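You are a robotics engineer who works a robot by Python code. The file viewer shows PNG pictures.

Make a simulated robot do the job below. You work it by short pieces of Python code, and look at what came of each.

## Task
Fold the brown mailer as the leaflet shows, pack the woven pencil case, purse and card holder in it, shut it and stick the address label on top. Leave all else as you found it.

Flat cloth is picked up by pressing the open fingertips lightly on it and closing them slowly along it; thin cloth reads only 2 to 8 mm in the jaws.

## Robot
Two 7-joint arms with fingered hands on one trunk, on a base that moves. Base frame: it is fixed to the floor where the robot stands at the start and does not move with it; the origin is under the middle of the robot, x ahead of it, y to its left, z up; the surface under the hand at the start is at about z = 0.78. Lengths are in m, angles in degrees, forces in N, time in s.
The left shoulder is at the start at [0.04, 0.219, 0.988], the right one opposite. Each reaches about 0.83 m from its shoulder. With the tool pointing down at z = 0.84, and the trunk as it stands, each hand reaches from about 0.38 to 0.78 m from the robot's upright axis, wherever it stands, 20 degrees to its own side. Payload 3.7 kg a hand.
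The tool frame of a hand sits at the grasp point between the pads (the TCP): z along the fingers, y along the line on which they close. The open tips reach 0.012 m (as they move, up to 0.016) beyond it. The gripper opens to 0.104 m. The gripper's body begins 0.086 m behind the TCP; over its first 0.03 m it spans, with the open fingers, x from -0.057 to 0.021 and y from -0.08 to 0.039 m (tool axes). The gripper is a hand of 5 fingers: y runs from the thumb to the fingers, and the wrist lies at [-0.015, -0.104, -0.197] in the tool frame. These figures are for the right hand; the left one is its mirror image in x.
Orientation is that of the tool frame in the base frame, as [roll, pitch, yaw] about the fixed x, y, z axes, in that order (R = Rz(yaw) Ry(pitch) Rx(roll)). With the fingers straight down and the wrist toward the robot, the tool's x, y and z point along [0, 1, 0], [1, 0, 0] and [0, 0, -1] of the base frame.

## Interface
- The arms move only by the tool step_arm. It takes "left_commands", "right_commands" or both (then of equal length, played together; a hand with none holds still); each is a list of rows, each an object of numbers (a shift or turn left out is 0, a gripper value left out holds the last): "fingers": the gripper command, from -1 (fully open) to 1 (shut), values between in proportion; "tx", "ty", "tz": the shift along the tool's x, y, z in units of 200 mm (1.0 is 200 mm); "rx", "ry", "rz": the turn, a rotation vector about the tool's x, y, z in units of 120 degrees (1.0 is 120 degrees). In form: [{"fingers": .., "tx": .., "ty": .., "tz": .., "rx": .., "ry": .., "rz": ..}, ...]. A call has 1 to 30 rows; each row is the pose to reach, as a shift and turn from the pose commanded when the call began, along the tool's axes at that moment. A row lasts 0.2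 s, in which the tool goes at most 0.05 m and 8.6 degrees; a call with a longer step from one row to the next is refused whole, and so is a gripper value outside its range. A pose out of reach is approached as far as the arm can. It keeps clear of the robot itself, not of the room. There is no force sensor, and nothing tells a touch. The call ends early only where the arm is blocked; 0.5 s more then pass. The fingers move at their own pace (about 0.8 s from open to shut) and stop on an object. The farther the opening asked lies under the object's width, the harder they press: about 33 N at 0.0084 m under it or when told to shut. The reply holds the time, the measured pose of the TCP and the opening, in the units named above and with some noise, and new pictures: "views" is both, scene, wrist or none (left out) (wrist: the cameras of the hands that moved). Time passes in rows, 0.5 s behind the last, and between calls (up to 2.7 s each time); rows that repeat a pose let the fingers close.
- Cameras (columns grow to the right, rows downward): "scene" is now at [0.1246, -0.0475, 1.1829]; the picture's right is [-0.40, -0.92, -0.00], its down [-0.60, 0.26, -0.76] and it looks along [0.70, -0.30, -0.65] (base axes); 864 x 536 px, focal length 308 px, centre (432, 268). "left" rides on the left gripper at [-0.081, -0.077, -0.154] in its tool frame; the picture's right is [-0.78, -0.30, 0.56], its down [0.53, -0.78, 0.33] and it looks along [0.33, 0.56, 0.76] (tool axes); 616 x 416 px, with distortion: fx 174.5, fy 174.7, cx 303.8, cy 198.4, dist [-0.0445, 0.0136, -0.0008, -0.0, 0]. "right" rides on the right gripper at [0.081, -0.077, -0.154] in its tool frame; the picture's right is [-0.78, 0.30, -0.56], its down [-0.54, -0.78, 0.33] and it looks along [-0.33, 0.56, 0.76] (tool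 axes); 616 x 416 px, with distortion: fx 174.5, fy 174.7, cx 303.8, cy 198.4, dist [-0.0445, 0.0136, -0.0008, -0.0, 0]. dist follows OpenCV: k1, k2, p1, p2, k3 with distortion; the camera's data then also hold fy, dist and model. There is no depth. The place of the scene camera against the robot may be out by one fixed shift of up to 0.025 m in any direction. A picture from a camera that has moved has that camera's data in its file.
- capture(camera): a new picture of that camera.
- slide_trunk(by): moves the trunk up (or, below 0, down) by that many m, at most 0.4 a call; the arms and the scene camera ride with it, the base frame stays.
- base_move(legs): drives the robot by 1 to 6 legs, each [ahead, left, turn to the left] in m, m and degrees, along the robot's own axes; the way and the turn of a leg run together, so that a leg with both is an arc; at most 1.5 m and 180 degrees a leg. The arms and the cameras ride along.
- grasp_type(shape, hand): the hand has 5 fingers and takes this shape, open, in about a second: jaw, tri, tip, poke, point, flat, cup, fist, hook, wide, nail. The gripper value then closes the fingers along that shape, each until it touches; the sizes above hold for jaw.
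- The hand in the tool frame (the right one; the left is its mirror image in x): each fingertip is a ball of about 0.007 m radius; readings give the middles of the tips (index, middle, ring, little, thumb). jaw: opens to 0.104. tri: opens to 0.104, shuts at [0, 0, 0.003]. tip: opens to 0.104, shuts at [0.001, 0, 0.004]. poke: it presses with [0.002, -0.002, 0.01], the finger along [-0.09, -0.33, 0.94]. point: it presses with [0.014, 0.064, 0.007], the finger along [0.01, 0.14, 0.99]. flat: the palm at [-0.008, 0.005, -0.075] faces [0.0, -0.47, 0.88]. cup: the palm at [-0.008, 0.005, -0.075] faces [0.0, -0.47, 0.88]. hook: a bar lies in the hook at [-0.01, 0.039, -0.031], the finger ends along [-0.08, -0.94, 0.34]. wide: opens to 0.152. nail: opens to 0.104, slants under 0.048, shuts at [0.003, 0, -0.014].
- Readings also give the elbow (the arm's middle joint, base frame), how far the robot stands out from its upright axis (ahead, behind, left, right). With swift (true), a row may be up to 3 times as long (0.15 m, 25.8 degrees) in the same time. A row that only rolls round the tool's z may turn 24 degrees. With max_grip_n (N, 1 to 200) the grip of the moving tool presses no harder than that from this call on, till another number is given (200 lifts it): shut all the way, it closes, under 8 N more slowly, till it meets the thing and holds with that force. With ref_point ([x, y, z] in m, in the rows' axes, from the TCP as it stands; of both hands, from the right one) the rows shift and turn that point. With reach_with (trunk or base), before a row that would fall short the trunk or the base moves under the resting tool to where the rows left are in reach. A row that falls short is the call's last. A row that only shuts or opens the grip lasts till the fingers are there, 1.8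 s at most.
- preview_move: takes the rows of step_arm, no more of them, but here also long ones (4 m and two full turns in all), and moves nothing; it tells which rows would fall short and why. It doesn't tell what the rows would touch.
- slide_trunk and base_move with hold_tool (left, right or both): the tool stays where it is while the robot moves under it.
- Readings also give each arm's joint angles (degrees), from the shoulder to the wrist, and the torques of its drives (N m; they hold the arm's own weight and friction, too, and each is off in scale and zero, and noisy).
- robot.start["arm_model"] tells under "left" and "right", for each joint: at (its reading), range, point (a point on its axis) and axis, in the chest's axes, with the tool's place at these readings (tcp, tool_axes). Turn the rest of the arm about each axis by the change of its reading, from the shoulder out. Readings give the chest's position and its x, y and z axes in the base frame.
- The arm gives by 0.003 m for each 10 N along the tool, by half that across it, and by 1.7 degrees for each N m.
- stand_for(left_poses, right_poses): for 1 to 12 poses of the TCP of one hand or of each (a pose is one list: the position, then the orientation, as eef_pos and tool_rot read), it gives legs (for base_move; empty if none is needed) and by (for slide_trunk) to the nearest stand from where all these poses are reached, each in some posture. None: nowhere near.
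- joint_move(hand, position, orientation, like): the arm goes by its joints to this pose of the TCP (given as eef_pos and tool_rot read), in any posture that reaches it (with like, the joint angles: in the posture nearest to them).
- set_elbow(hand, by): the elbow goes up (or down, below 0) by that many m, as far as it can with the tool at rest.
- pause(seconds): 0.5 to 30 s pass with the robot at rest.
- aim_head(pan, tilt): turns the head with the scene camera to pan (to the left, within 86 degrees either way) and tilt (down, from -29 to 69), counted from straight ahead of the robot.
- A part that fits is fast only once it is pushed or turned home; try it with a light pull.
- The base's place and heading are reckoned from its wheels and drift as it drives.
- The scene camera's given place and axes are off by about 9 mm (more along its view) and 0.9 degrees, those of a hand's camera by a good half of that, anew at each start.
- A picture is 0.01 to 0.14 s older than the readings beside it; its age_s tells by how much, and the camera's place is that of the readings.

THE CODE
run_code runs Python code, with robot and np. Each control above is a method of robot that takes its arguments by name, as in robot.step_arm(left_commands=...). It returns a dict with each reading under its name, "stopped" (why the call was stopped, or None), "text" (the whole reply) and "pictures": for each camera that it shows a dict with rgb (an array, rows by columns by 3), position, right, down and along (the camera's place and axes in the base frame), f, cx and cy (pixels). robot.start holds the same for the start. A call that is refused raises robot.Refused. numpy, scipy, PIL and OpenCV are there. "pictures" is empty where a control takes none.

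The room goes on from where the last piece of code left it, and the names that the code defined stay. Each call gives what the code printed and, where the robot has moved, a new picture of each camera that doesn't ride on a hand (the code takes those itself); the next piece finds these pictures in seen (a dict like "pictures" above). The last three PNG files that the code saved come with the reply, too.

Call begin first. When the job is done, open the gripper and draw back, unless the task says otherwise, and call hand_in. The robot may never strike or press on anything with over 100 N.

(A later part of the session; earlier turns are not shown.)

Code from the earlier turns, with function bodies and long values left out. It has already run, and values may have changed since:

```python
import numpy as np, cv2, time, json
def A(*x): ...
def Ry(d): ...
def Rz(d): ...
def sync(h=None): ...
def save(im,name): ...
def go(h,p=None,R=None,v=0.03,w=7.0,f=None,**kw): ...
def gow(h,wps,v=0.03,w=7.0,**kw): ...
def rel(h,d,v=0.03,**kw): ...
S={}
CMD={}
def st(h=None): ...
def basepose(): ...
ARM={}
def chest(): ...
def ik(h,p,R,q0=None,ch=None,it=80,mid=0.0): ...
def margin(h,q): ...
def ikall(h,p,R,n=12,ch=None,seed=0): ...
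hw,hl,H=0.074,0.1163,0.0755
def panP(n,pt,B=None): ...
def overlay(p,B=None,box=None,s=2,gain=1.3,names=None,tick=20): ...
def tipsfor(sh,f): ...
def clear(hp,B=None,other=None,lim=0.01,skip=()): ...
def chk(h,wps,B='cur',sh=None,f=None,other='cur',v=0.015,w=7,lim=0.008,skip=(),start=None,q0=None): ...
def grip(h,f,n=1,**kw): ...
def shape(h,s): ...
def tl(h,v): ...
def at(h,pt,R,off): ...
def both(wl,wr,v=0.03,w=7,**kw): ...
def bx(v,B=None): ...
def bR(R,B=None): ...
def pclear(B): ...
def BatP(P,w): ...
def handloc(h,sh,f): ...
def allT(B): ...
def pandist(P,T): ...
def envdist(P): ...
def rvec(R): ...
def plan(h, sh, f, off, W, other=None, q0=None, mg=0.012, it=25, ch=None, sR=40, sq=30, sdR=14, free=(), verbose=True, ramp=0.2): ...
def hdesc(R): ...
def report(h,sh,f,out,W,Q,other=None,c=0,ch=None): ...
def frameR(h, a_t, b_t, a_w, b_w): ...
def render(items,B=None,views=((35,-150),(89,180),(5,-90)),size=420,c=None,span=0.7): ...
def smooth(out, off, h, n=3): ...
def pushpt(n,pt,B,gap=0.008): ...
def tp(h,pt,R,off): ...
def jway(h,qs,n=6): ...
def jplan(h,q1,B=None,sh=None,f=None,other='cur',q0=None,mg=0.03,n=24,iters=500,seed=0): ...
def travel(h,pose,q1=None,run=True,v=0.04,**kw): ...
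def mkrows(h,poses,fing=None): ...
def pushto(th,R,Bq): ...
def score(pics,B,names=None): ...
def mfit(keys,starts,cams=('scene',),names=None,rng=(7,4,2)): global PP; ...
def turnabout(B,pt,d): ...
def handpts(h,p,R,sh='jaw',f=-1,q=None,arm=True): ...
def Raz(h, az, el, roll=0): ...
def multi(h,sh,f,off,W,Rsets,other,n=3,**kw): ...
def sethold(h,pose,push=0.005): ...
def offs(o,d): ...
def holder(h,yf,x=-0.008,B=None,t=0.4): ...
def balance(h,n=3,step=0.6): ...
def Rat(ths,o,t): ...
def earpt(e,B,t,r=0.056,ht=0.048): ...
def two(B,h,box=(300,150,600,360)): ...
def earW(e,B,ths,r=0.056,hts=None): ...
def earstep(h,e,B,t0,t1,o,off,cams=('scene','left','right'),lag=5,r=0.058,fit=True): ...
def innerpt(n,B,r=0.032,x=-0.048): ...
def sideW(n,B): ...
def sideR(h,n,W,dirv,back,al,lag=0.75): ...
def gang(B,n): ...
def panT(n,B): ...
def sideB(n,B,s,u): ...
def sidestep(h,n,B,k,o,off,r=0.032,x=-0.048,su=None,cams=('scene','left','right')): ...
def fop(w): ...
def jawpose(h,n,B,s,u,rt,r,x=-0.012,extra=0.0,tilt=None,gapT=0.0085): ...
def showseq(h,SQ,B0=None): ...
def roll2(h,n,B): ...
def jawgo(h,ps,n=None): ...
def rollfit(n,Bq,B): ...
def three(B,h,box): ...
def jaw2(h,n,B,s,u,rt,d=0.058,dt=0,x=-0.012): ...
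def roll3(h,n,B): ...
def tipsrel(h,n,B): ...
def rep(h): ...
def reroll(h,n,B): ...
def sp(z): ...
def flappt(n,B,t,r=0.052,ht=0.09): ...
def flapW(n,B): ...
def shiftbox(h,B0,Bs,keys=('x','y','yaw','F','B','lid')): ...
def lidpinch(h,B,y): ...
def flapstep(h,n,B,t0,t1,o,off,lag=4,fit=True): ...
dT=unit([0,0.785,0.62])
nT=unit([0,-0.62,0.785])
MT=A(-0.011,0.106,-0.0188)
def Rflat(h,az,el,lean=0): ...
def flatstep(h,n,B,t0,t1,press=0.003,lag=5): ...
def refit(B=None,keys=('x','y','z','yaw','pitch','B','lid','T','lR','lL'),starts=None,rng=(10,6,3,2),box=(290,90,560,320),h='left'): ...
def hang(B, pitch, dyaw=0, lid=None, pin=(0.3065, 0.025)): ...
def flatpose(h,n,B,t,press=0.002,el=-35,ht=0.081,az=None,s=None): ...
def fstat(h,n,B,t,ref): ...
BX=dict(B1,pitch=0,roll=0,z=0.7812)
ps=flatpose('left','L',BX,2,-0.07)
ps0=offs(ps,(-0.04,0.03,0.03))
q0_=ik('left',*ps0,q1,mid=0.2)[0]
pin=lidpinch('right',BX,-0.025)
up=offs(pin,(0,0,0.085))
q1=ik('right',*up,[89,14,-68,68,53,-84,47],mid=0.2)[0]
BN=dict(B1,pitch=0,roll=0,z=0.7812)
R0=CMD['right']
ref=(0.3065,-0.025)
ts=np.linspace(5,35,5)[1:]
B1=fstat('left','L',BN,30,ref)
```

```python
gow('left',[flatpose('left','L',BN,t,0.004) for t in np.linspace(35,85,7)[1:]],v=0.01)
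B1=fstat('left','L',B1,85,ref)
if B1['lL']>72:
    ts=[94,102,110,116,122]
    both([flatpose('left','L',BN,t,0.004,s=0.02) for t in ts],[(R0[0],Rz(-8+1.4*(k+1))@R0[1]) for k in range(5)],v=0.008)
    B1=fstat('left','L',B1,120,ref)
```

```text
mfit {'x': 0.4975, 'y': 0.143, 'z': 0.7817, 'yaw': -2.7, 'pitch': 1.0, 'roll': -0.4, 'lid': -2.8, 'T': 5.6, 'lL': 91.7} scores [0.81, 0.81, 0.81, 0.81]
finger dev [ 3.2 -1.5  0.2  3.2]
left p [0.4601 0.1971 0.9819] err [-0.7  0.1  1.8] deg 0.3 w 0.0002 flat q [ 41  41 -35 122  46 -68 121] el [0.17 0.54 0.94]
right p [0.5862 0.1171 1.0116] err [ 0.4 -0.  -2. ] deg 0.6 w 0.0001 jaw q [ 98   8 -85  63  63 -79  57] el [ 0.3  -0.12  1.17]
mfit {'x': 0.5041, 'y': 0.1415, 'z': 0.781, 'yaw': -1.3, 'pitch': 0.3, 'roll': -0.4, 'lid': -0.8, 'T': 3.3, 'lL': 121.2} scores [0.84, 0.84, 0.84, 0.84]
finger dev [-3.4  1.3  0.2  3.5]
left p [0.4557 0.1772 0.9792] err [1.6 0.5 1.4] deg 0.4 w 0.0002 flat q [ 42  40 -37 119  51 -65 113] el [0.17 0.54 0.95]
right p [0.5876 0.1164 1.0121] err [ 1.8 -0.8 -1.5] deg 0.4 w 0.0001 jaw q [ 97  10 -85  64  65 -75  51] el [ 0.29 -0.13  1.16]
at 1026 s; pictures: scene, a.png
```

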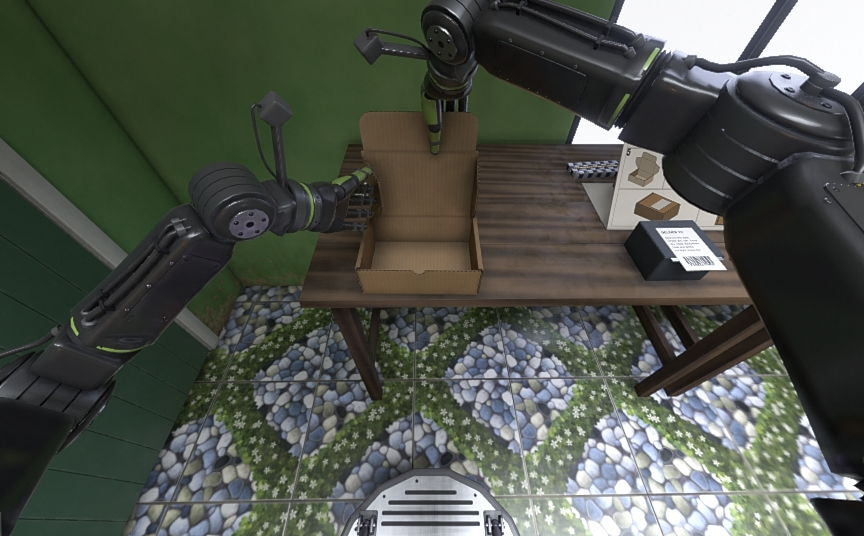

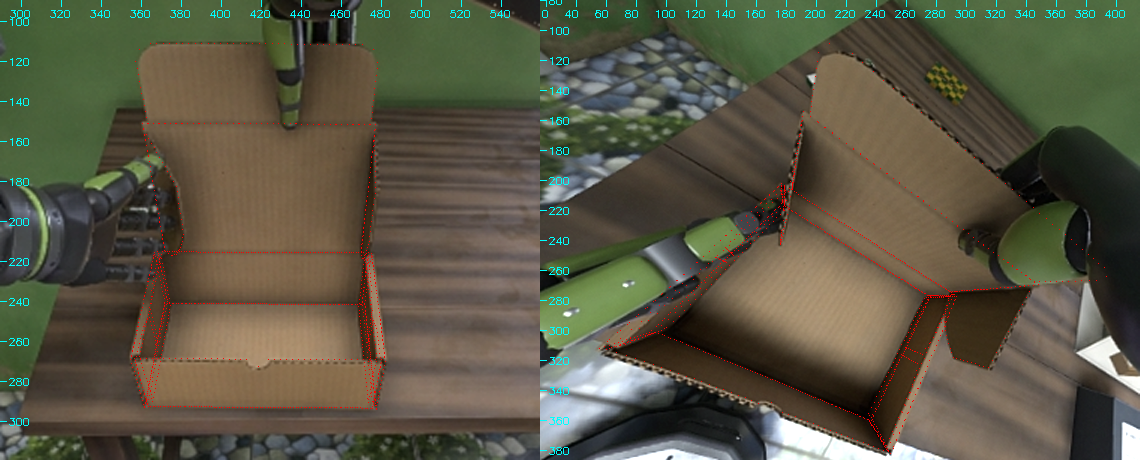

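```python
both([flatpose('left','L',BN,130,0.005,s=0.02)],[R0],v=0.004)
B1=fstat('left','L',B1,129,ref)
if B1['lL']<127: rel('left',[0,-0.003,0],v=0.003); B1=fstat('left','L',B1,130,ref)
gow('left',[flatpose('left','L',BN,t,0.0,s=0.02) for t in (122,110,98,86)],v=0.01)
go('left',*flatpose('left','L',BN,80,-0.03),v=0.015)
B1=fstat('left','L',B1,90,ref)
```

```text
mfit {'x': 0.504, 'y': 0.1424, 'z': 0.7813, 'yaw': -1.3, 'pitch': 0.1, 'roll': -0.5, 'lid': -0.3, 'T': 0.6, 'lL': 128.3} scores [0.84, 0.84, 0.84, 0.84]
finger dev [-5.2 -1.2  0.2  3.8]
left p [0.4525 0.1704 0.9803] err [-1.8  1.   2.5] deg 0.3 w 0.0961 flat q [ 42  38 -37 119  51 -66 113] el [0.18 0.53 0.95]
right p [0.5863 0.1176 1.0127] err [ 0.5  0.5 -0.9] deg 0.3 w 0.0001 jaw q [ 97  10 -84  64  65 -75  50] el [ 0.3  -0.13  1.17]
mfit {'x': 0.5045, 'y': 0.1461, 'z': 0.7823, 'yaw': -3.5, 'pitch': 0.4, 'roll': -0.3, 'lid': -0.7, 'T': 2.3, 'lL': 88.1} scores [0.84, 0.84, 0.82, 0.82]
finger dev [ 8.3 -0.2  0.2  3.8]
left p [0.4736 0.2329 0.9815] err [ 0.1 -0.2  2.6] deg 0.5 w 0.0 flat q [ 39  45 -32 119  52 -64 114] el [0.15 0.56 0.96]
right p [0.5867 0.1178 1.0123] err [ 0.9  0.6 -1.3] deg 0.3 w 0.0001 jaw q [ 97  10 -84  64  65 -75  50] el [ 0.3  -0.13  1.17]
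at 1031 s; pictures: scene, a.png
```

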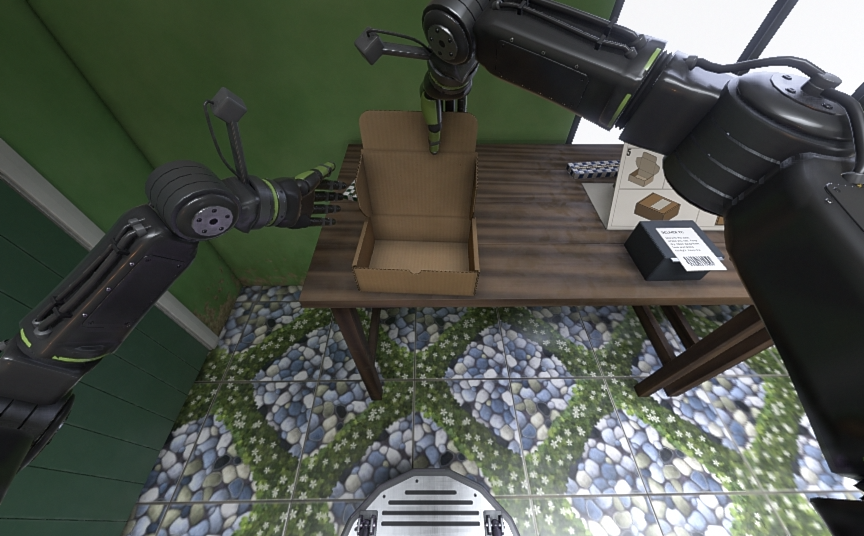

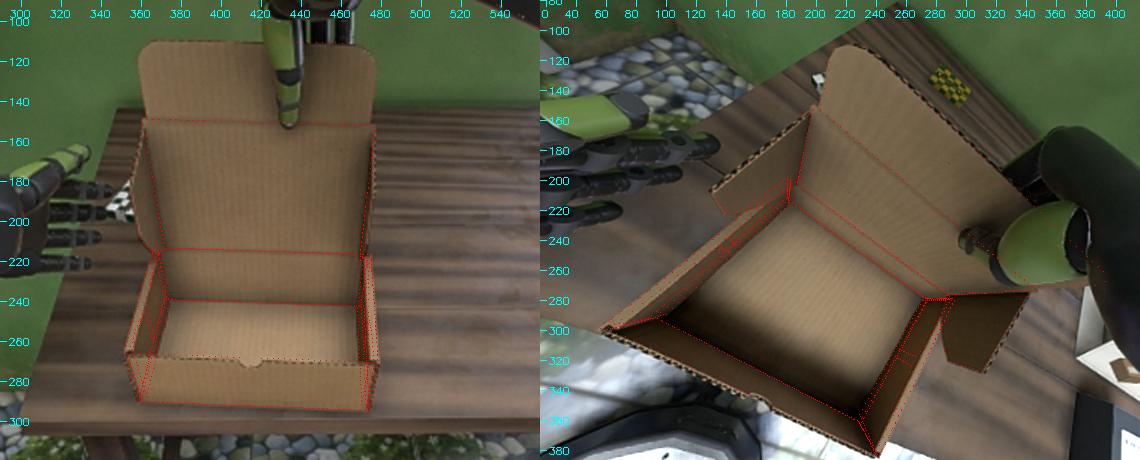

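```python
grip('right',0.6,max_grip_n=200); grip('right',fop(0.04),2)
rel('right',[0,0,0.085],v=0.02)
BX=refit(dict(B1,pitch=0,roll=0,z=0.7812),keys=('x','y','yaw','B','lid','T','lR','lL'),h='right')
def Rpalm(h,az,tilt,B): return Rz(B['yaw'])@Ry(tilt)@Rflat(h,az,0,90)   # tilt>0: fingers down
for t,tl_ in ((0,20),(50,10),(90,5),(112,5)):
  for az in (15,30):
    E=panP('T',(0.3635,0),dict(BX,T=t)); R=Rpalm('right',az,tl_,BX); p=at('right',E,R,MT-0.02*dT+0.0075*nT)
    L=ikall('right',p,R,n=10); print('R',t,az,np.round(p,3),[(np.round(q).astype(int).tolist(),int(m),np.round(e,2).tolist()) for q,m,e in L if q[2]<0 and q[5]<0][:2])
for el in (0,20):
  for az in (15,30):
    R=Rpalm('left',az,-el,BX); p=at('left',panP('lid',(0.277,0.02,0.008),BX),R,MT)
    L=ikall('left',p,R,n=10); print('L',el,az,np.round(p,3),[(np.round(q).astype(int).tolist(),int(m),np.round(e,2).tolist()) for q,m,e in L if q[2]<10 and q[5]<0][:2])
print(ARM['right']['rg'].T)
```

```text
mfit {'x': 0.5068, 'y': 0.1467, 'yaw': -3.2, 'B': 87.0, 'lid': 1.9, 'T': 1.6, 'lR': 93.4, 'lL': 87.8} scores [0.85]
R 0 15 [0.514 0.144 1.02 ] [([91, 23, -82, 103, 41, -74, 75], 40, [0.29, -0.2, 1.13]), ([65, 12, -50, 103, 23, -89, 51], 25, [0.28, -0.14, 1.01])]
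R 0 30 [0.516 0.13  1.019] [([82, 31, -72, 103, 48, -59, 56], 40, [0.27, -0.24, 1.09]), ([59, 17, -41, 103, 36, -77, 35], 38, [0.26, -0.17, 0.98])]
R 50 15 [0.47  0.146 0.984] [([79, 24, -82, 117, 18, -83, 82], 26, [0.28, -0.2, 1.07]), ([45, 8, -46, 117, -1, -89, 43], 25, [0.22, -0.12, 0.91])]
R 50 30 [0.472 0.132 0.983] [([43, 16, -39, 118, 19, -75, 32], 25, [0.21, -0.17, 0.91]), ([71, 34, -73, 118, 24, -62, 66], 25, [0.25, -0.25, 1.04])]
R 90 15 [0.459 0.147 0.934] [([31, 7, -46, 119, -14, -78, 39], 25, [0.16, -0.12, 0.86]), ([60, 23, -76, 119, -2, -83, 74], 25, [0.25, -0.2, 0.98])]
R 90 30 [0.46  0.133 0.934] [([28, 14, -36, 120, 9, -65, 25], 23, [0.15, -0.15, 0.86]), ([59, 34, -73, 120, 7, -59, 66], 23, [0.22, -0.25, 0.99])]
R 112 15 [0.463 0.146 0.908] [([28, 8, -46, 116, -16, -73, 40], 27, [0.15, -0.12, 0.85]), ([54, 22, -74, 116, -6, -79, 72], 27, [0.23, -0.19, 0.95])]
R 112 30 [0.465 0.133 0.907] [([25, 13, -36, 118, 7, -60, 22], 26, [0.13, -0.15, 0.85]), ([55, 34, -73, 118, 3, -56, 66], 26, [0.21, -0.25, 0.97])]
L 0 15 [0.509 0.175 0.904] [([44, 34, -60, 114, -5, -56, 61], 29, [0.19, 0.51, 0.93]), ([22, 13, -29, 114, -1, -54, 22], 29, [0.12, 0.41, 0.84])]
L 0 30 [0.514 0.193 0.904] [([63, 47, -81, 110, 1, -31, 73], 33, [0.2, 0.57, 1.02]), ([45, 43, -58, 110, 15, -33, 46], 33, [0.18, 0.55, 0.96])]
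L 20 15 [0.541 0.173 0.884] [([30, 28, -54, 102, -47, -36, 79], 42, [0.15, 0.48, 0.88]), ([10, 0, -17, 102, -1, -17, -2], 22, [0.07, 0.34, 0.81])]
L 20 30 [0.546 0.191 0.886] [([30, 33, -46, 99, -29, -13, 62], 45, [0.14, 0.51, 0.89]), ([16, 12, -17, 99, 52, -21, -43], 34, [0.1, 0.41, 0.83])]
[[ -66.  -23. -147.    2. -164. -115. -172.]
 [ 170.  147.  147.  144.  164.  115.  172.]]
at 1035 s; pictures: scene, a.png
```

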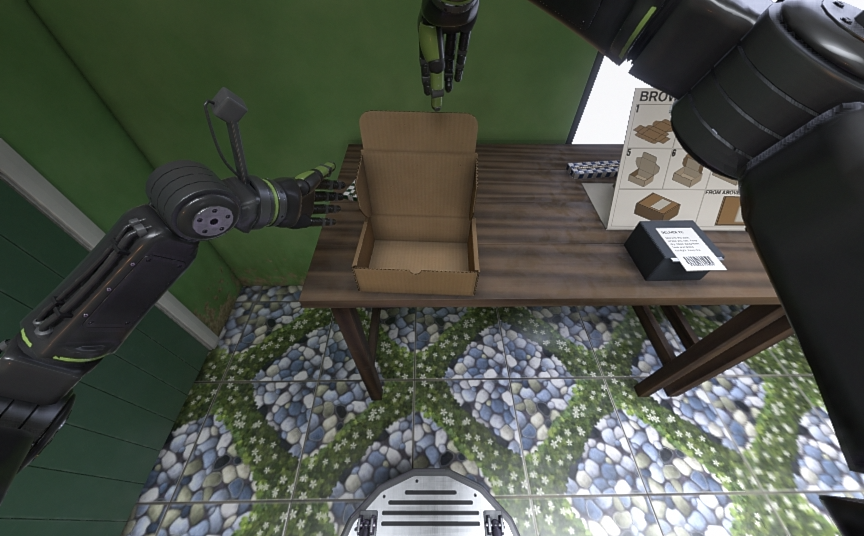

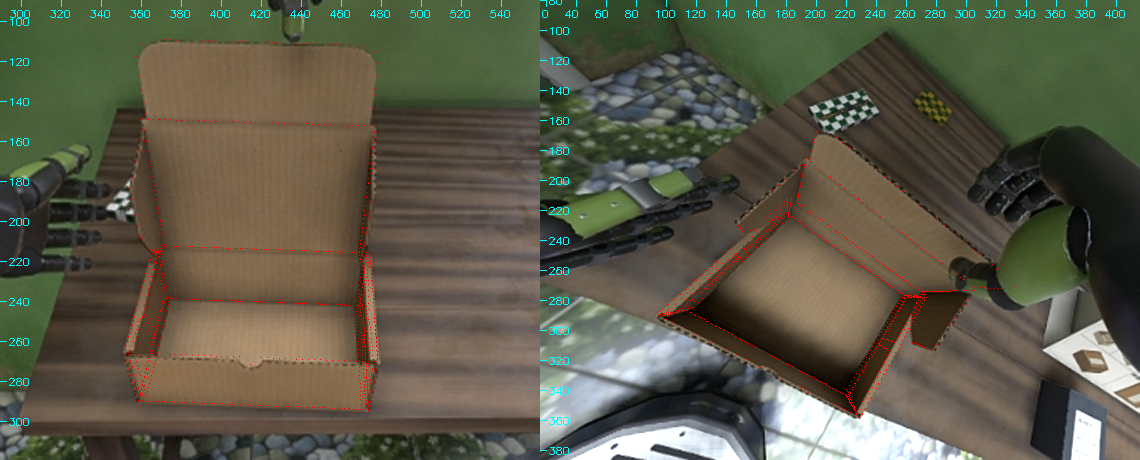

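```python
def tuckpose(h,B,t,press=0.003,y=-0.005,az=25,tilt=None,s=None):
    Bt=dict(B,T=t)
    if tilt is None: tilt=np.interp(t,[0,30,70,112],[25,18,4,4])
    if s is None: s=np.interp(t,[40,85],[0.03,0.016])
    R=Rpalm(h,az,tilt,B); nw=R@tl(h,nT)
    E=panP('T',(0.3635,y),Bt); p=at(h,E,R,MT-s*dT+0.0075*nT)
    tt,RR=panT('T',Bt); Tm=p+tl(h,tipsfor('flat',1)[:3])@R.T; g=(-(Tm-tt)@RR[:,2]).min()
    if g<0.008: p=p-RR[:,2]*(0.008-g)
    return (p+nw*press,R)
RB=Rpalm('left',15,-12,BX); PB=tp('left',panP('lid',(0.279,0.012,0.009),BX),RB,MT); qB=ik('left',*PB,[44,34,-60,114,-5,-56,61],mid=0.2)[0]; hB=handpts('left',*PB,'flat',1,qB)
print(qB,clear(hB,BX,None,0.02))
q=[82,31,-72,103,48,-59,56]
for t in (2,20,40,60,80,100,112):
    ps=tuckpose('right',BX,t,0); q,ep,er,_=ik('right',*ps,q,mid=0.2); hp=handpts('right',*ps,'flat',1,q)
    print(t,np.round(ps[0],3),np.round(q).astype(int),'%.4f'%ep,clear(hp,dict(BX,T=t),hB,0.015),clear(hB,dict(BX,T=t),None,0.015))
save(render([hp,hB],dict(BX,T=t),c=(0.42,0.14,0.95),span=0.6),'a')
```

```text
[ 34.4909  29.3178 -56.2472 108.1256 -27.9564 -44.5368  66.4868] {'lid': ('f1', 1), 'T': ('f1', 9)}
2 [0.517 0.134 1.022] [ 85  27 -73 100  50 -66  60] 0.0000 {'T': ('f3', -6)} {'lid': ('f1', 1), 'T': ('f1', 9)}
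20 [0.499 0.135 1.013] [ 83  29 -74 107  43 -67  65] 0.0000 {'T': ('f3', -6)} {'lid': ('f1', 1), 'T': ('f1', 9)}
40 [0.484 0.135 0.995] [ 77  30 -75 114  30 -68  69] 0.0000 {'T': ('f3', -6)} {'lid': ('f1', 1), 'T': ('f1', 9)}
60 [0.47  0.134 0.971] [ 68  31 -74 120  15 -69  70] 0.0000 {'T': ('f3', -5)} {'lid': ('f1', 1), 'T': ('f1', 9)}
80 [0.46  0.132 0.946] [ 59  31 -72 122   4 -68  68] 0.0000 {'T': ('f3', -5), 'other': ('f1', 'f0', 30)} {'lid': ('f1', 1), 'T': ('f1', 8)}
100 [0.457 0.131 0.926] [ 53  31 -69 121   1 -66  65] 0.0000 {'T': ('f3', -2), 'other': ('f1', 'f0', 11)} {'lid': ('f1', 1), 'T': ('f1', 5)}
112 [0.458 0.131 0.915] [ 48  30 -66 120  -1 -65  62] 0.0000 {'T': ('f2', 0), 'other': ('f1', 'f0', 0)} {'lid': ('f1', 1), 'T': ('f1', -7)}
at 1035 s; pictures: a.png
```

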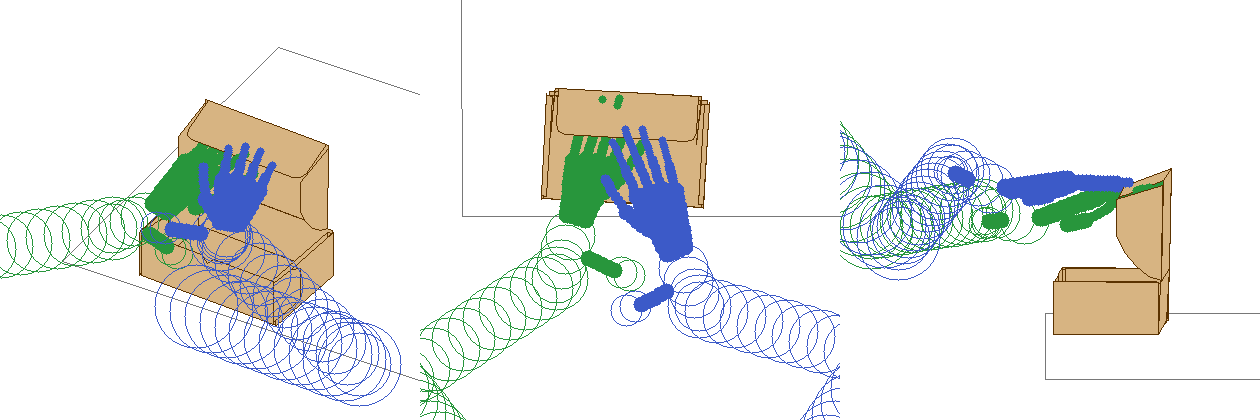

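```python
def Rpalm(h,az,tilt,B): return Rz(B['yaw'])@Ry(tilt)@Rflat(h,az,0,94)
RB=Rpalm('left',15,-12,BX); PB=tp('left',panP('lid',(0.279,0.012,0.009),BX),RB,MT)
rel('right',[-0.06,-0.03,0.02]); shape('right','flat')
ps=tuckpose('right',BX,2,-0.035); q1=ik('right',*ps,[85,27,-73,100,50,-66,60],mid=0.2)[0]
travel('right',ps,q1)
pb=offs(PB,bR(np.eye(3),BX)@A(-0.05,0,0)); q1=ik('left',*pb,[44,34,-60,114,-5,-56,61],mid=0.2)[0]
travel('left',pb,q1); st()
BX=refit(BX,keys=('x','y','yaw','B','lid','T'),rng=(5,3,2),h='right')
print(S['left_fingertips'],S['right_fingertips'])
save(np.hstack([overlay(PP['left'],BX,box=(100,0,500,300),s=1.5),overlay(PP['right'],BX,box=(116,0,516,300),s=1.5)]),'b')
```

```text
jplan cost 0.1 worst 0.000
jplan cost 1.6 worst 0.004
left p [0.4783 0.1755 0.8929] err [0.6 1.8 0.6] deg 0.4 w 0.0 flat q [ 32  35 -60 118 -31 -52  66] el [0.14 0.51 0.9 ]
right p [0.5336 0.1305 1.0529] err [1.5 0.2 0.4] deg 0.4 w 0.096 flat q [ 93  26 -78  94  56 -63  56] el [ 0.28 -0.21  1.15]
mfit {'x': 0.5042, 'y': 0.1477, 'yaw': -2.9, 'B': 83.8, 'lid': 5.8, 'T': 1.0} scores [0.85]
[[-0.0113, 0.0932, -0.0206], [0.0109, 0.1054, -0.0195], [0.033, 0.0978, -0.0241], [0.0537, 0.0733, -0.0327], [-0.0397, 0.0576, -0.0469]] [[0.0126, 0.0961, -0.0249], [-0.0112, 0.1064, -0.0186], [-0.0319, 0.0981, -0.0239], [-0.0533, 0.0758, -0.0357], [0.0398, 0.0574, -0.0476]]
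at 1046 s; pictures: scene, a.png, b.png
```

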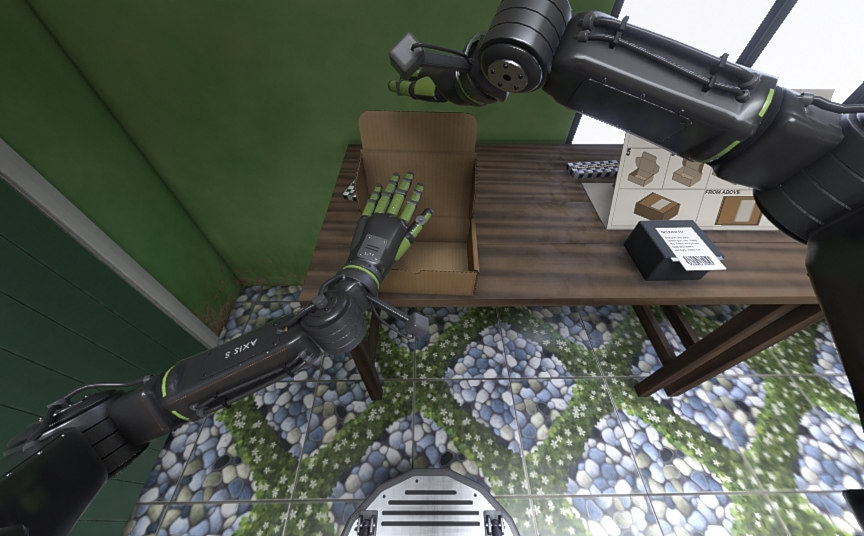

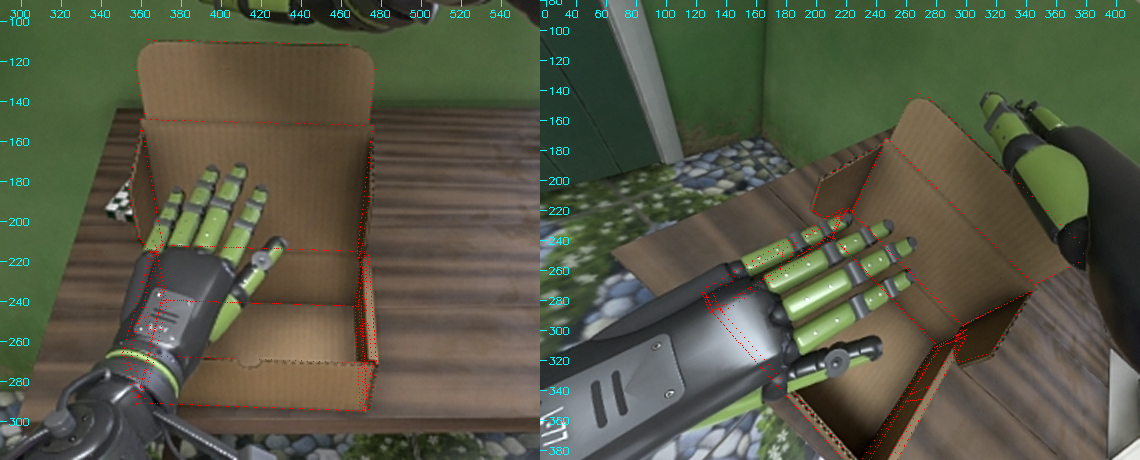

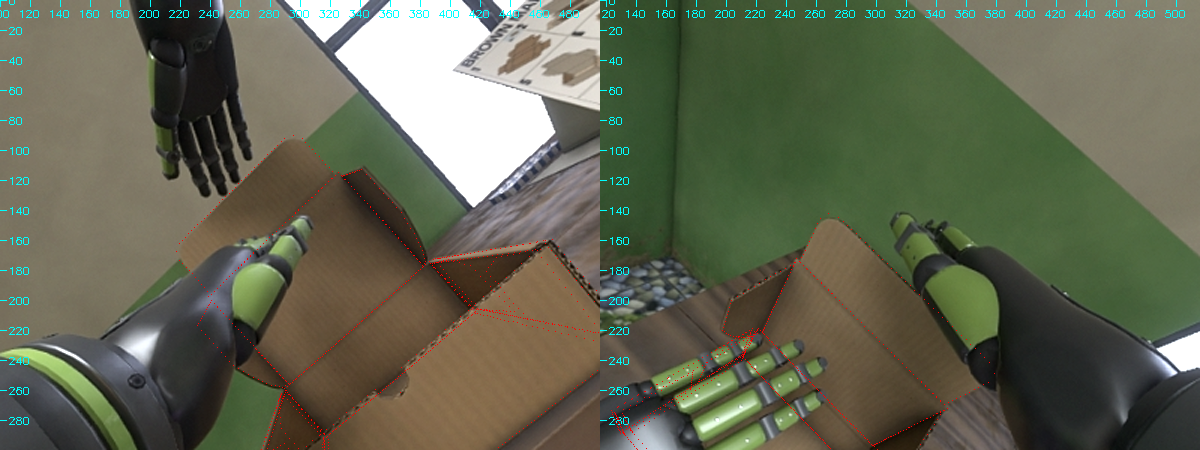

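```python
BN=dict(BX); print(panP('T',(0.3635,0),BN),panP('T',(0.3635,0),dict(BN,x=0.5068,B=87,lid=1.9,T=1.6)))
PB=tp('left',panP('lid',(0.279,0.012,0.008),BN),RB,MT)
go('left',*PB,v=0.01)
go('right',*tuckpose('right',BN,2,-0.005),v=0.01); sync('right'); go('right',*tuckpose('right',BN,2,-0.003))
go('right',*tuckpose('right',BN,5,0.002),v=0.005)
gow('right',[tuckpose('right',BN,t,0.003) for t in (12,20,28,35)],v=0.01)
def tstat(B,t):
    Bn=refit(B,keys=('x','y','z','yaw','pitch','B','lid','T'),starts=[dict(B,T=t+d,lid=B['lid']+dl,x=B['x']+dx) for d,dl,dx in((0,0,0),(-12,0,0),(-25,0,0),(10,-4,0),(-10,5,0.012),(-20,10,0.025))],h='left')
    print('dev',[np.round((A(S[h+'_fingertips'])[:4]-tl(h,tipsfor('flat',1)[:4]))@tl(h,nT)*1000,1) for h in('left','right')]); st()
    save(np.hstack([overlay(PP['left'],Bn,box=(100,0,500,300),s=1.5),overlay(PP['right'],Bn,box=(116,50,516,350),s=1.5)]),'b'); return Bn
B1=tstat(BN,35)
```

```text
[0.5865 0.1435 1.0703] [0.5868 0.1436 1.0706]
mfit {'x': 0.5152, 'y': 0.1512, 'z': 0.7805, 'yaw': -7.8, 'pitch': 0.5, 'B': 84.9, 'lid': 8.9, 'T': 26.2} scores [0.81, 0.81, 0.81, 0.81]
dev [array([ 6.5, -0.9,  0.2,  3.8]), array([-0.2, -1.8,  0.1,  0.1])]
left p [0.5295 0.1736 0.8939] err [1.  1.5 2. ] deg 0.1 w 0.0 flat q [ 38  32 -60 108 -28 -46  68] el [0.17 0.5  0.91]
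right p [0.4887 0.1317 1.001 ] err [1.8 0.5 5.4] deg 1.2 w 0.0 flat q [ 87  30 -83 112  34 -65  70] el [ 0.26 -0.24  1.11]
at 1053 s; pictures: scene, a.png, b.png
```

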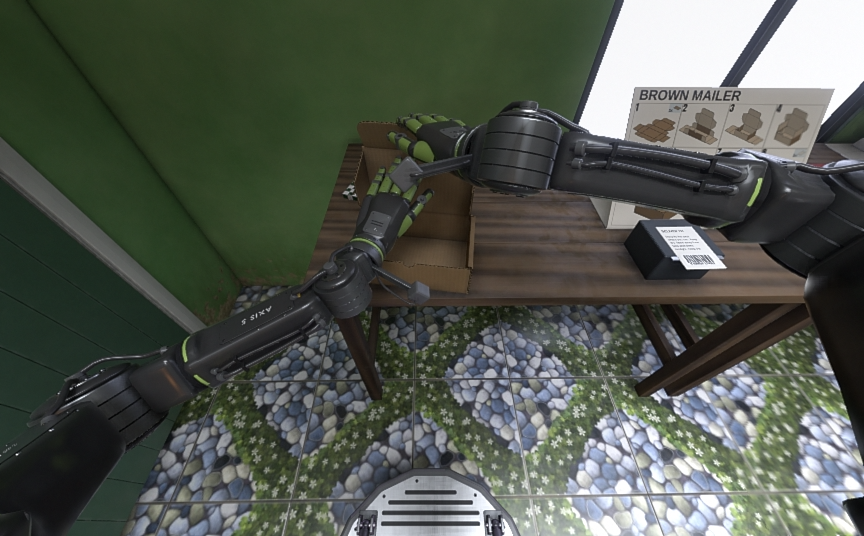

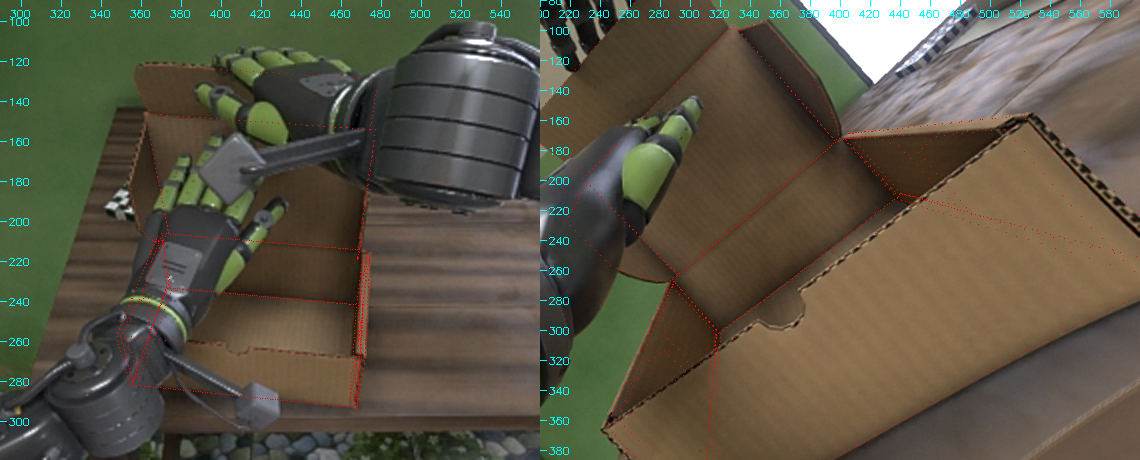

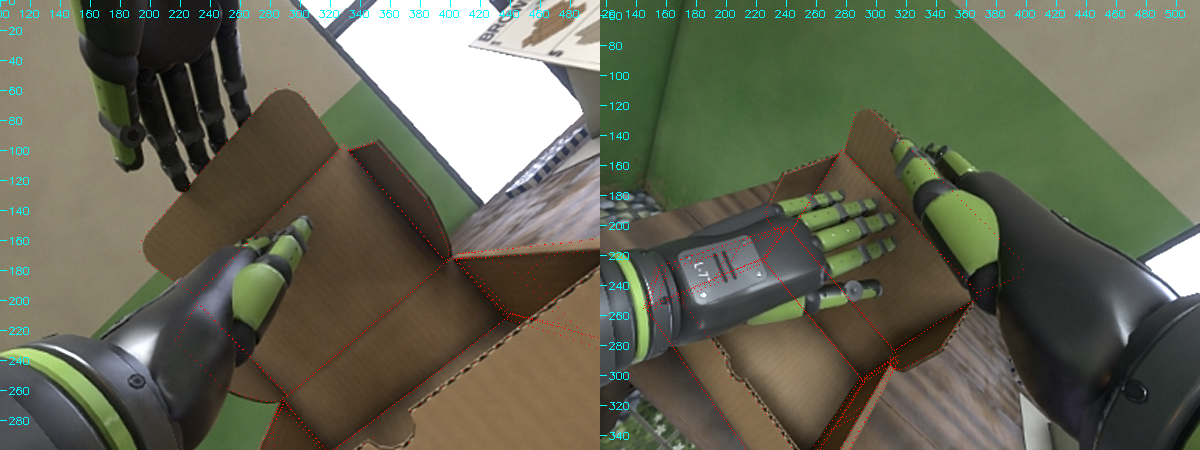

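```python
BN=dict(B1,z=0.7812,pitch=0)
print(CMD['right'][0],tuckpose('right',BN,30,0.005,az=29)[0])
gow('right',[tuckpose('right',BN,t,0.005,az=29) for t in (34,42,50,58)],v=0.008)
B1=tstat(BN,58)
```

```text
[0.4869 0.1312 0.9956] [0.4838 0.135  0.9957]
mfit {'x': 0.5323, 'y': 0.1501, 'z': 0.7819, 'yaw': -13.5, 'pitch': -0.1, 'B': 78.4, 'lid': 24.5, 'T': 47.7} scores [0.73, 0.73, 0.73, 0.73]
dev [array([ 6.5, -0.6,  0.2,  3.8]), array([ 5. , -0.6,  0.1, -2.7])]
left p [0.5301 0.1736 0.8941] err [1.6 1.5 2.2] deg 0.2 w 0.0 flat q [ 38  32 -60 108 -29 -46  68] el [0.17 0.5  0.91]
right p [0.4664 0.135  0.9646] err [-2.2  0.7  0.9] deg 0.7 w 0.0961 flat q [ 79  30 -88 119  14 -69  78] el [ 0.26 -0.24  1.07]
at 1055 s; pictures: scene, a.png, b.png
```

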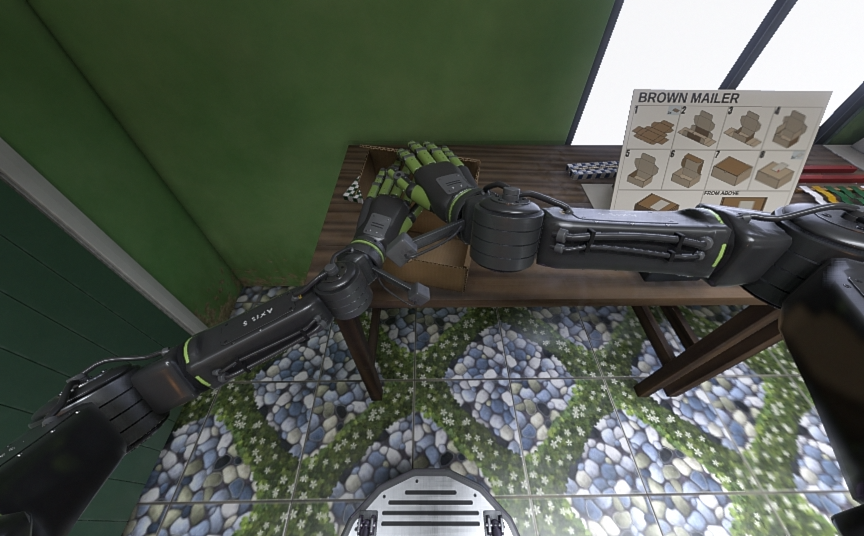

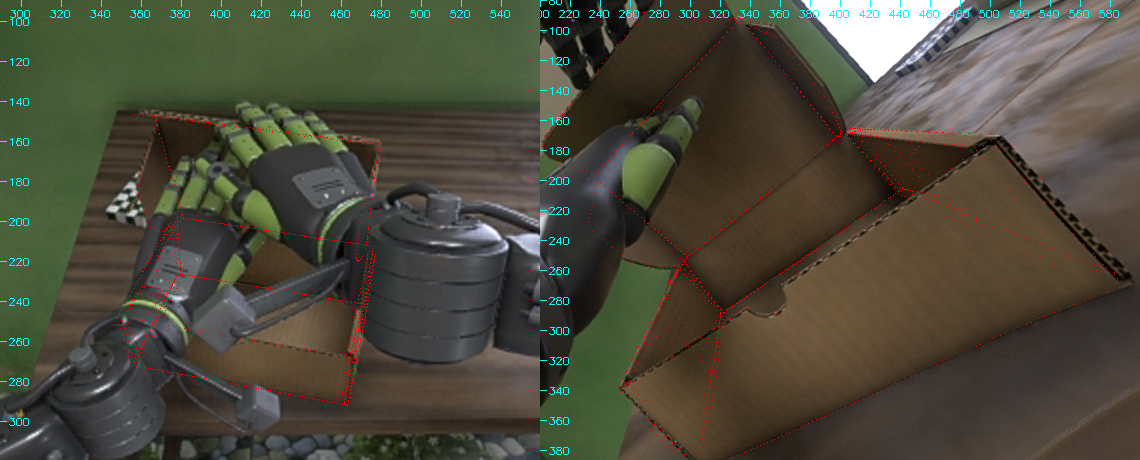

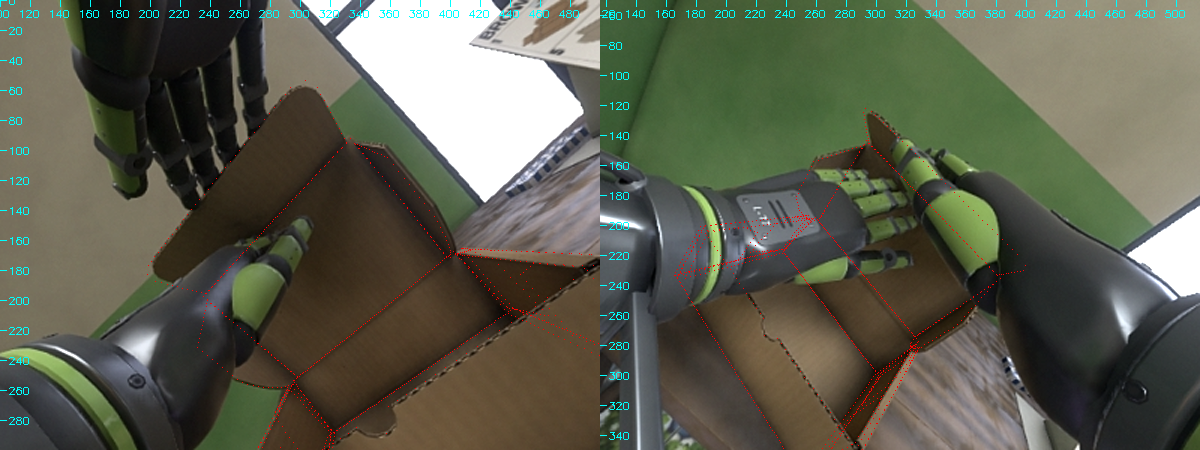

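```python
gow('right',[offs(CMD['right'],(0.008,0,0.015)),offs(CMD['right'],(0.018,0,0.035)),offs(CMD['right'],(0.02,0,0.07))],v=0.01)
rel('left',[-0.07,0.01,0.01],v=0.015)
rel('right',[-0.03,-0.05,0.02])
B2=refit(B1,keys=('x','y','yaw','B','lid','T','lL','lR'),starts=[dict(B1,pitch=0,z=0.7812,B=b,lid=l,T=t) for b,l,t in((85,8,30),(82,12,30),(85,3,25),(80,15,35))],h='right')
save(np.hstack([overlay(PP['left'],B2,box=(150,50,616,400),s=1.5),overlay(PP['right'],B2,box=(50,50,516,400),s=1.5)]),'b')
```

```text
mfit {'x': 0.5276, 'y': 0.1506, 'yaw': -16.0, 'B': 80.7, 'lid': 12.3, 'T': 29.4, 'lL': 84.3, 'lR': 90.5} scores [0.79, 0.79, 0.79, 0.78]
at 1060 s; pictures: scene, a.png, b.png
```

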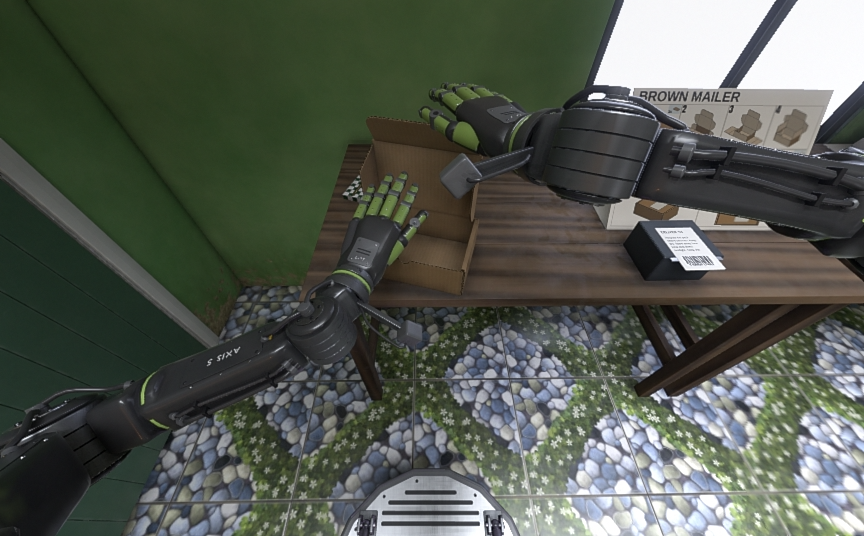

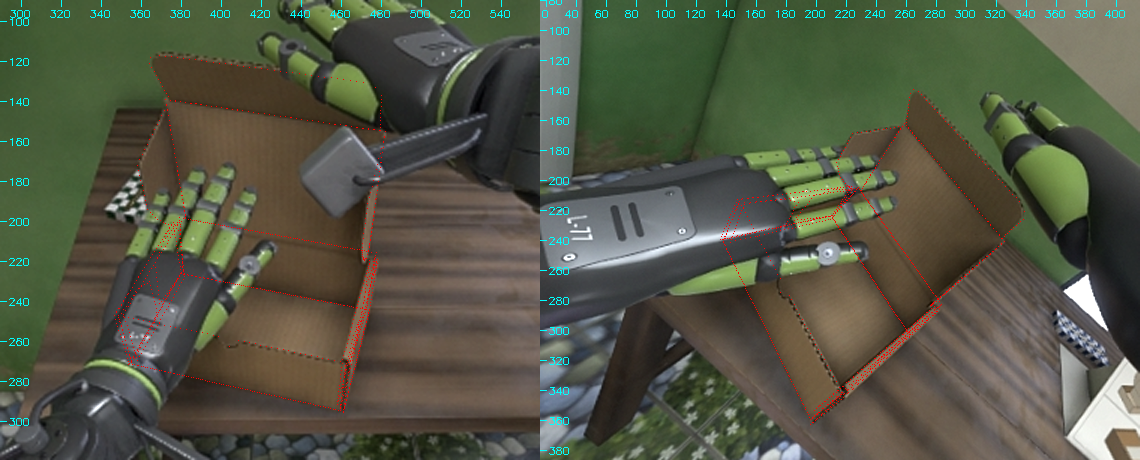

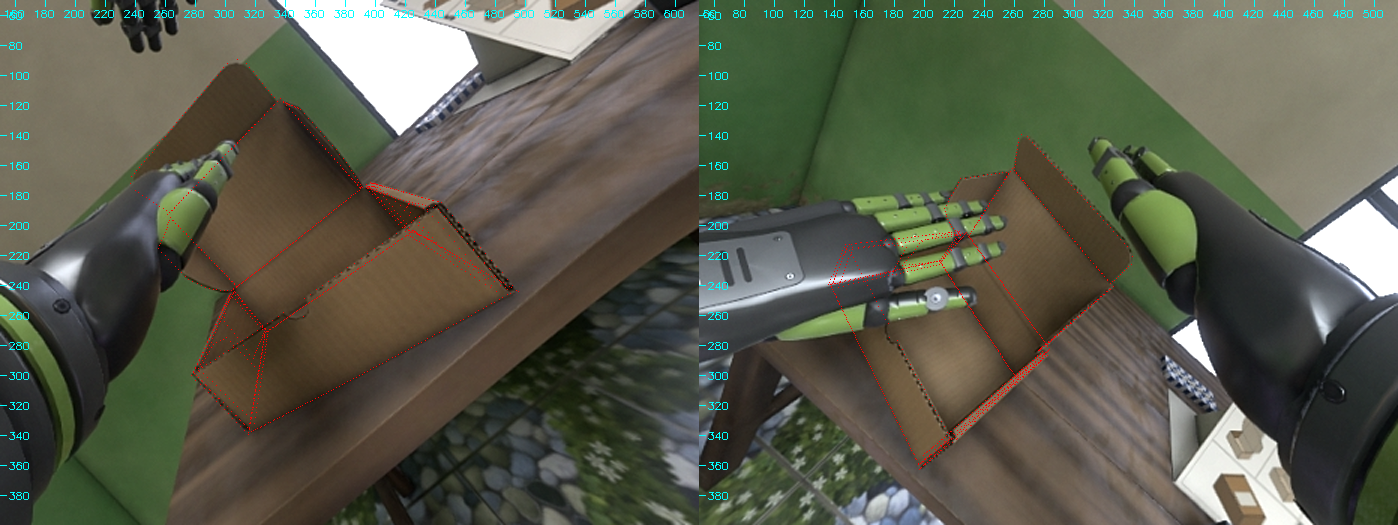

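```python
BX=B2
def Cpose(h,B,gap=0.008,el=-45,az=100,y=0.0,zt=0.062,lean=0):
    R=Rz(B['yaw'])@Rflat(h,az,el,lean); s=1 if h=='right' else -1
    T=tl(h,tipsfor('flat',1)[:3])@R.T; t,Q=panT('B',B); P=t+Q@A(hw+zt,y*s,0)
    p=P-T[1]; g=(-(p+T-t)@Q[:,2]).min(); return (p-Q[:,2]*(gap-g),R)
B9=dict(BX,B=90)
for az,el,lean in((90,-45,0),(100,-45,0),(95,-30,0),(95,-60,-5),(100,-35,0)):
    ps=Cpose('right',BX,el=el,az=az,lean=lean,zt=0.055); L=[x for x in ikall('right',*ps,n=10) if x[0][2]<0 and x[0][5]<0]
    if not L: print(az,el,'none'); continue
    q=L[0][0]; print(az,el,np.round(ps[0],3),np.round(q).astype(int),clear(handpts('right',*ps,'flat',1,q),BX,None,0.01),np.round((ps[0]+tipsfor('flat',1)@ps[1].T-bx([0,0,0]))@bR(np.eye(3))*1000).astype(int).tolist())
for tilt in (30,45,60):
    R=Rpalm('left',15,tilt,BX); ps=tp('left',pushpt('F',(-hw-0.055,0),BX),R,MT); L=[x for x in ikall('left',*ps,n=10) if x[0][2]<0 and x[0][5]<0]
    print(tilt,[np.round(x[0]).astype(int) for x in L[:2]],clear(handpts('left',*ps,'flat',1,L[0][0]),BX,None,0.01))
q=[82,31,-72,103,48,-59,56]
for t in (30,60,90,112):
    ps=tuckpose('left',B9,t,0,az=20,y=0.005); q,ep,er,_=ik('left',*ps,q,mid=0.2); print(t,np.round(q).astype(int),ep)
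```

```text
90 -45 [0.529 0.106 0.892] [ 71   9 -53  32  99 -82  22] {'B': ('f3', -5), 'lid': ('palm', -12), 'lR': ('palm', -12)} [[95, 9, 857], [95, 0, 834], [94, -22, 824], [89, -56, 827], [86, -2, 910]]
100 -45 none
95 -30 none
95 -60 none
100 -35 none
30 [array([ 39,  50, -64, 128,  27, -59,  47]), array([  9,  25, -25, 128,  26, -76,  11])] {'F': ('f1', 0)}
45 [array([ 57,  48, -71, 124,  51, -69,  47]), array([ 33,  35, -41, 124,  44, -86,  31])] {'F': ('f1', 0)}
60 [array([ 74,  43, -80, 113,  75, -74,  44])] {'F': ('f1', 0)}
30 [ 76  46 -71 116  52 -54  42] 1.0670698869115658e-06
60 [ 61  50 -67 123  29 -46  48] 1.7715291682022656e-06
90 [ 50  50 -64 123  17 -41  49] 1.4337896709677008e-06
112 [ 46  48 -62 121  14 -39  48] 1.0498921434342694e-06
at 1060 s; pictures: none, as the robot has not moved
```

```python
def chAt(x,y,hd,dz=0):
    o,Rb=basepose(); t,R=chest(); Q=Rz(hd)@Rb.T
    return (A(x,y,0)+Q@(t-o)+A(0,0,dz),Q@R)
def bestq(h,ps,ch=None,seeds=([80,45,-80,100,70,-70,30],[60,45,-70,110,20,-50,60],[70,30,-60,60,100,-80,20],[40,45,-80,100,-40,-60,0],[60,40,-60,100,60,-50,120])):
    L=[]
    for s in seeds:
        q,ep,er,P=ik(h,*ps,s,ch,it=60,mid=0.2); L.append((ep*3000+er*5+max(0,25+q[5])+max(0,18-margin(h,q))*2+abs(q[2]+75)*0.1+max(0,30-q[3]),q,ep,P))
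    c,q,ep,P=min(L,key=lambda x:x[0]); return q,c,P
for az,el,lean in((105,-45,0),(110,-35,0),(100,-45,10),(105,-40,5)):
    ps=Cpose('right',B9,el=el,az=az,lean=lean,zt=0.055)
    print(az,el,lean,clear(handpts('right',*ps,'flat',1),dict(B9,lid=5),None,0.012),np.round((ps[0]+tipsfor('flat',1)@ps[1].T-bx([0,0,0]))@bR(np.eye(3))*1000).astype(int).tolist())
    for b in((0.05,0.127,0),(0.0,0.127,25),(0.03,0.10,20),(0.05,0.05,15)):
        ch=chAt(*b); q,c,P=bestq('right',ps,ch); s=''
        for t in (30,112): ql,cl,_=bestq('left',tuckpose('left',B9,t,0,az=20,y=0.005),ch); s+=' L%s %d'%(np.round(ql).astype(int),cl)
        print('   ',b,np.round(q).astype(int),int(c),np.round(P[3],2),s)
```

```text
105 -45 0 {'B': ('f0', 1), 'lid': ('f4', -10), 'lR': ('f4', 5)} [[82, 9, 860], [84, 0, 836], [89, -22, 827], [93, -55, 829], [76, -4, 913]]
    (0.05, 0.127, 0) [ 66  27 -64  67 110 -83  27] 1 [ 0.36 -0.22  1.02]  L[ 78  51 -73 138  44 -62  58] 23 L[ 47  56 -76 140  -4 -49  66] 28
    (0.0, 0.127, 25) [ 54  61 -54  79 118 -77  27] 2 [ 0.37 -0.24  1.03]  L[ 79  16 -75 105  56 -51  33] 0 L[ 57  23 -77 111  24 -35  36] 0
    (0.03, 0.1, 20) [ 56  53 -56  84 114 -74  33] 1 [ 0.39 -0.26  1.02]  L[ 77  29 -73 117  55 -53  37] 0 L[ 53  36 -74 122  20 -36  40] 0
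    (0.05, 0.05, 15) [ 60  41 -60  83 108 -73  40] 1 [ 0.41 -0.28  1.01]  L[ 78  47 -73 126  59 -49  36] 0 L[ 51  53 -73 129  18 -30  45] 6
110 -35 0 {'B': ('f0', 1), 'lid': ('f4', -1), 'lR': ('f4', 8)} [[82, 4, 861], [84, 0, 836], [90, -19, 823], [97, -52, 820], [81, -18, 911]]
    (0.05, 0.127, 0) [ 63  24 -59  56 116 -88  12] 1 [ 0.36 -0.2   1.  ]  L[ 78  51 -73 138  44 -62  58] 23 L[ 47  56 -76 140  -4 -49  66] 28
    (0.0, 0.127, 25) [ 47  57 -47  70 125 -82  12] 2 [ 0.37 -0.23  1.01]  L[ 79  16 -75 105  56 -51  33] 0 L[ 57  23 -77 111  24 -35  36] 0
    (0.03, 0.1, 20) [ 50  51 -50  75 121 -79  18] 2 [ 0.38 -0.25  1.  ]  L[ 77  29 -73 117  55 -53  37] 0 L[ 53  36 -74 122  20 -36  40] 0
    (0.05, 0.05, 15) [ 54  40 -53  75 115 -76  24] 2 [ 0.4  -0.28  0.98]  L[ 78  47 -73 126  59 -49  36] 0 L[ 51  53 -73 129  18 -30  45] 6
100 -45 10 {'B': ('f0', 0), 'lid': ('f4', -12), 'lR': ('f4', -2)} [[82, 8, 860], [87, 0, 836], [94, -21, 827], [99, -55, 829], [71, -7, 911]]
    (0.05, 0.127, 0) [ 66  29 -65  72 108 -79  24] 1 [ 0.36 -0.23  1.01]  L[ 78  51 -73 138  44 -62  58] 23 L[ 47  56 -76 140  -4 -49  66] 28
    (0.0, 0.127, 25) [ 53  63 -56  84 116 -72  23] 1 [ 0.37 -0.25  1.04]  L[ 79  16 -75 105  56 -51  33] 0 L[ 57  23 -77 111  24 -35  36] 0
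    (0.03, 0.1, 20) [ 56  56 -58  88 111 -70  30] 1 [ 0.39 -0.27  1.03]  L[ 77  29 -73 117  55 -53  37] 0 L[ 53  36 -74 122  20 -36  40] 0
    (0.05, 0.05, 15) [ 60  43 -61  87 105 -69  37] 1 [ 0.41 -0.29  1.01]  L[ 78  47 -73 126  59 -49  36] 0 L[ 51  53 -73 129  18 -30  45] 6
105 -40 5 {'B': ('f0', 1), 'lid': ('f4', -10), 'lR': ('f4', 0)} [[82, 6, 860], [86, 0, 836], [92, -20, 825], [98, -53, 824], [75, -13, 912]]
    (0.05, 0.127, 0) [ 64  28 -62  65 112 -82  18] 1 [ 0.36 -0.22  1.  ]  L[ 78  51 -73 138  44 -62  58] 23 L[ 47  56 -76 140  -4 -49  66] 28
    (0.0, 0.127, 25) [ 50  61 -51  77 121 -76  17] 2 [ 0.37 -0.24  1.03]  L[ 79  16 -75 105  56 -51  33] 0 L[ 57  23 -77 111  24 -35  36] 0
    (0.03, 0.1, 20) [ 53  54 -54  82 117 -73  23] 2 [ 0.38 -0.26  1.01]  L[ 77  29 -73 117  55 -53  37] 0 L[ 53  36 -74 122  20 -36  40] 0
    (0.05, 0.05, 15) [ 56  42 -57  82 110 -72  30] 1 [ 0.4  -0.29  1.  ]  L[ 78  47 -73 126  59 -49  36] 0 L[ 51  53 -73 129  18 -30  45] 6
at 1060 s; pictures: none, as the robot has not moved
```

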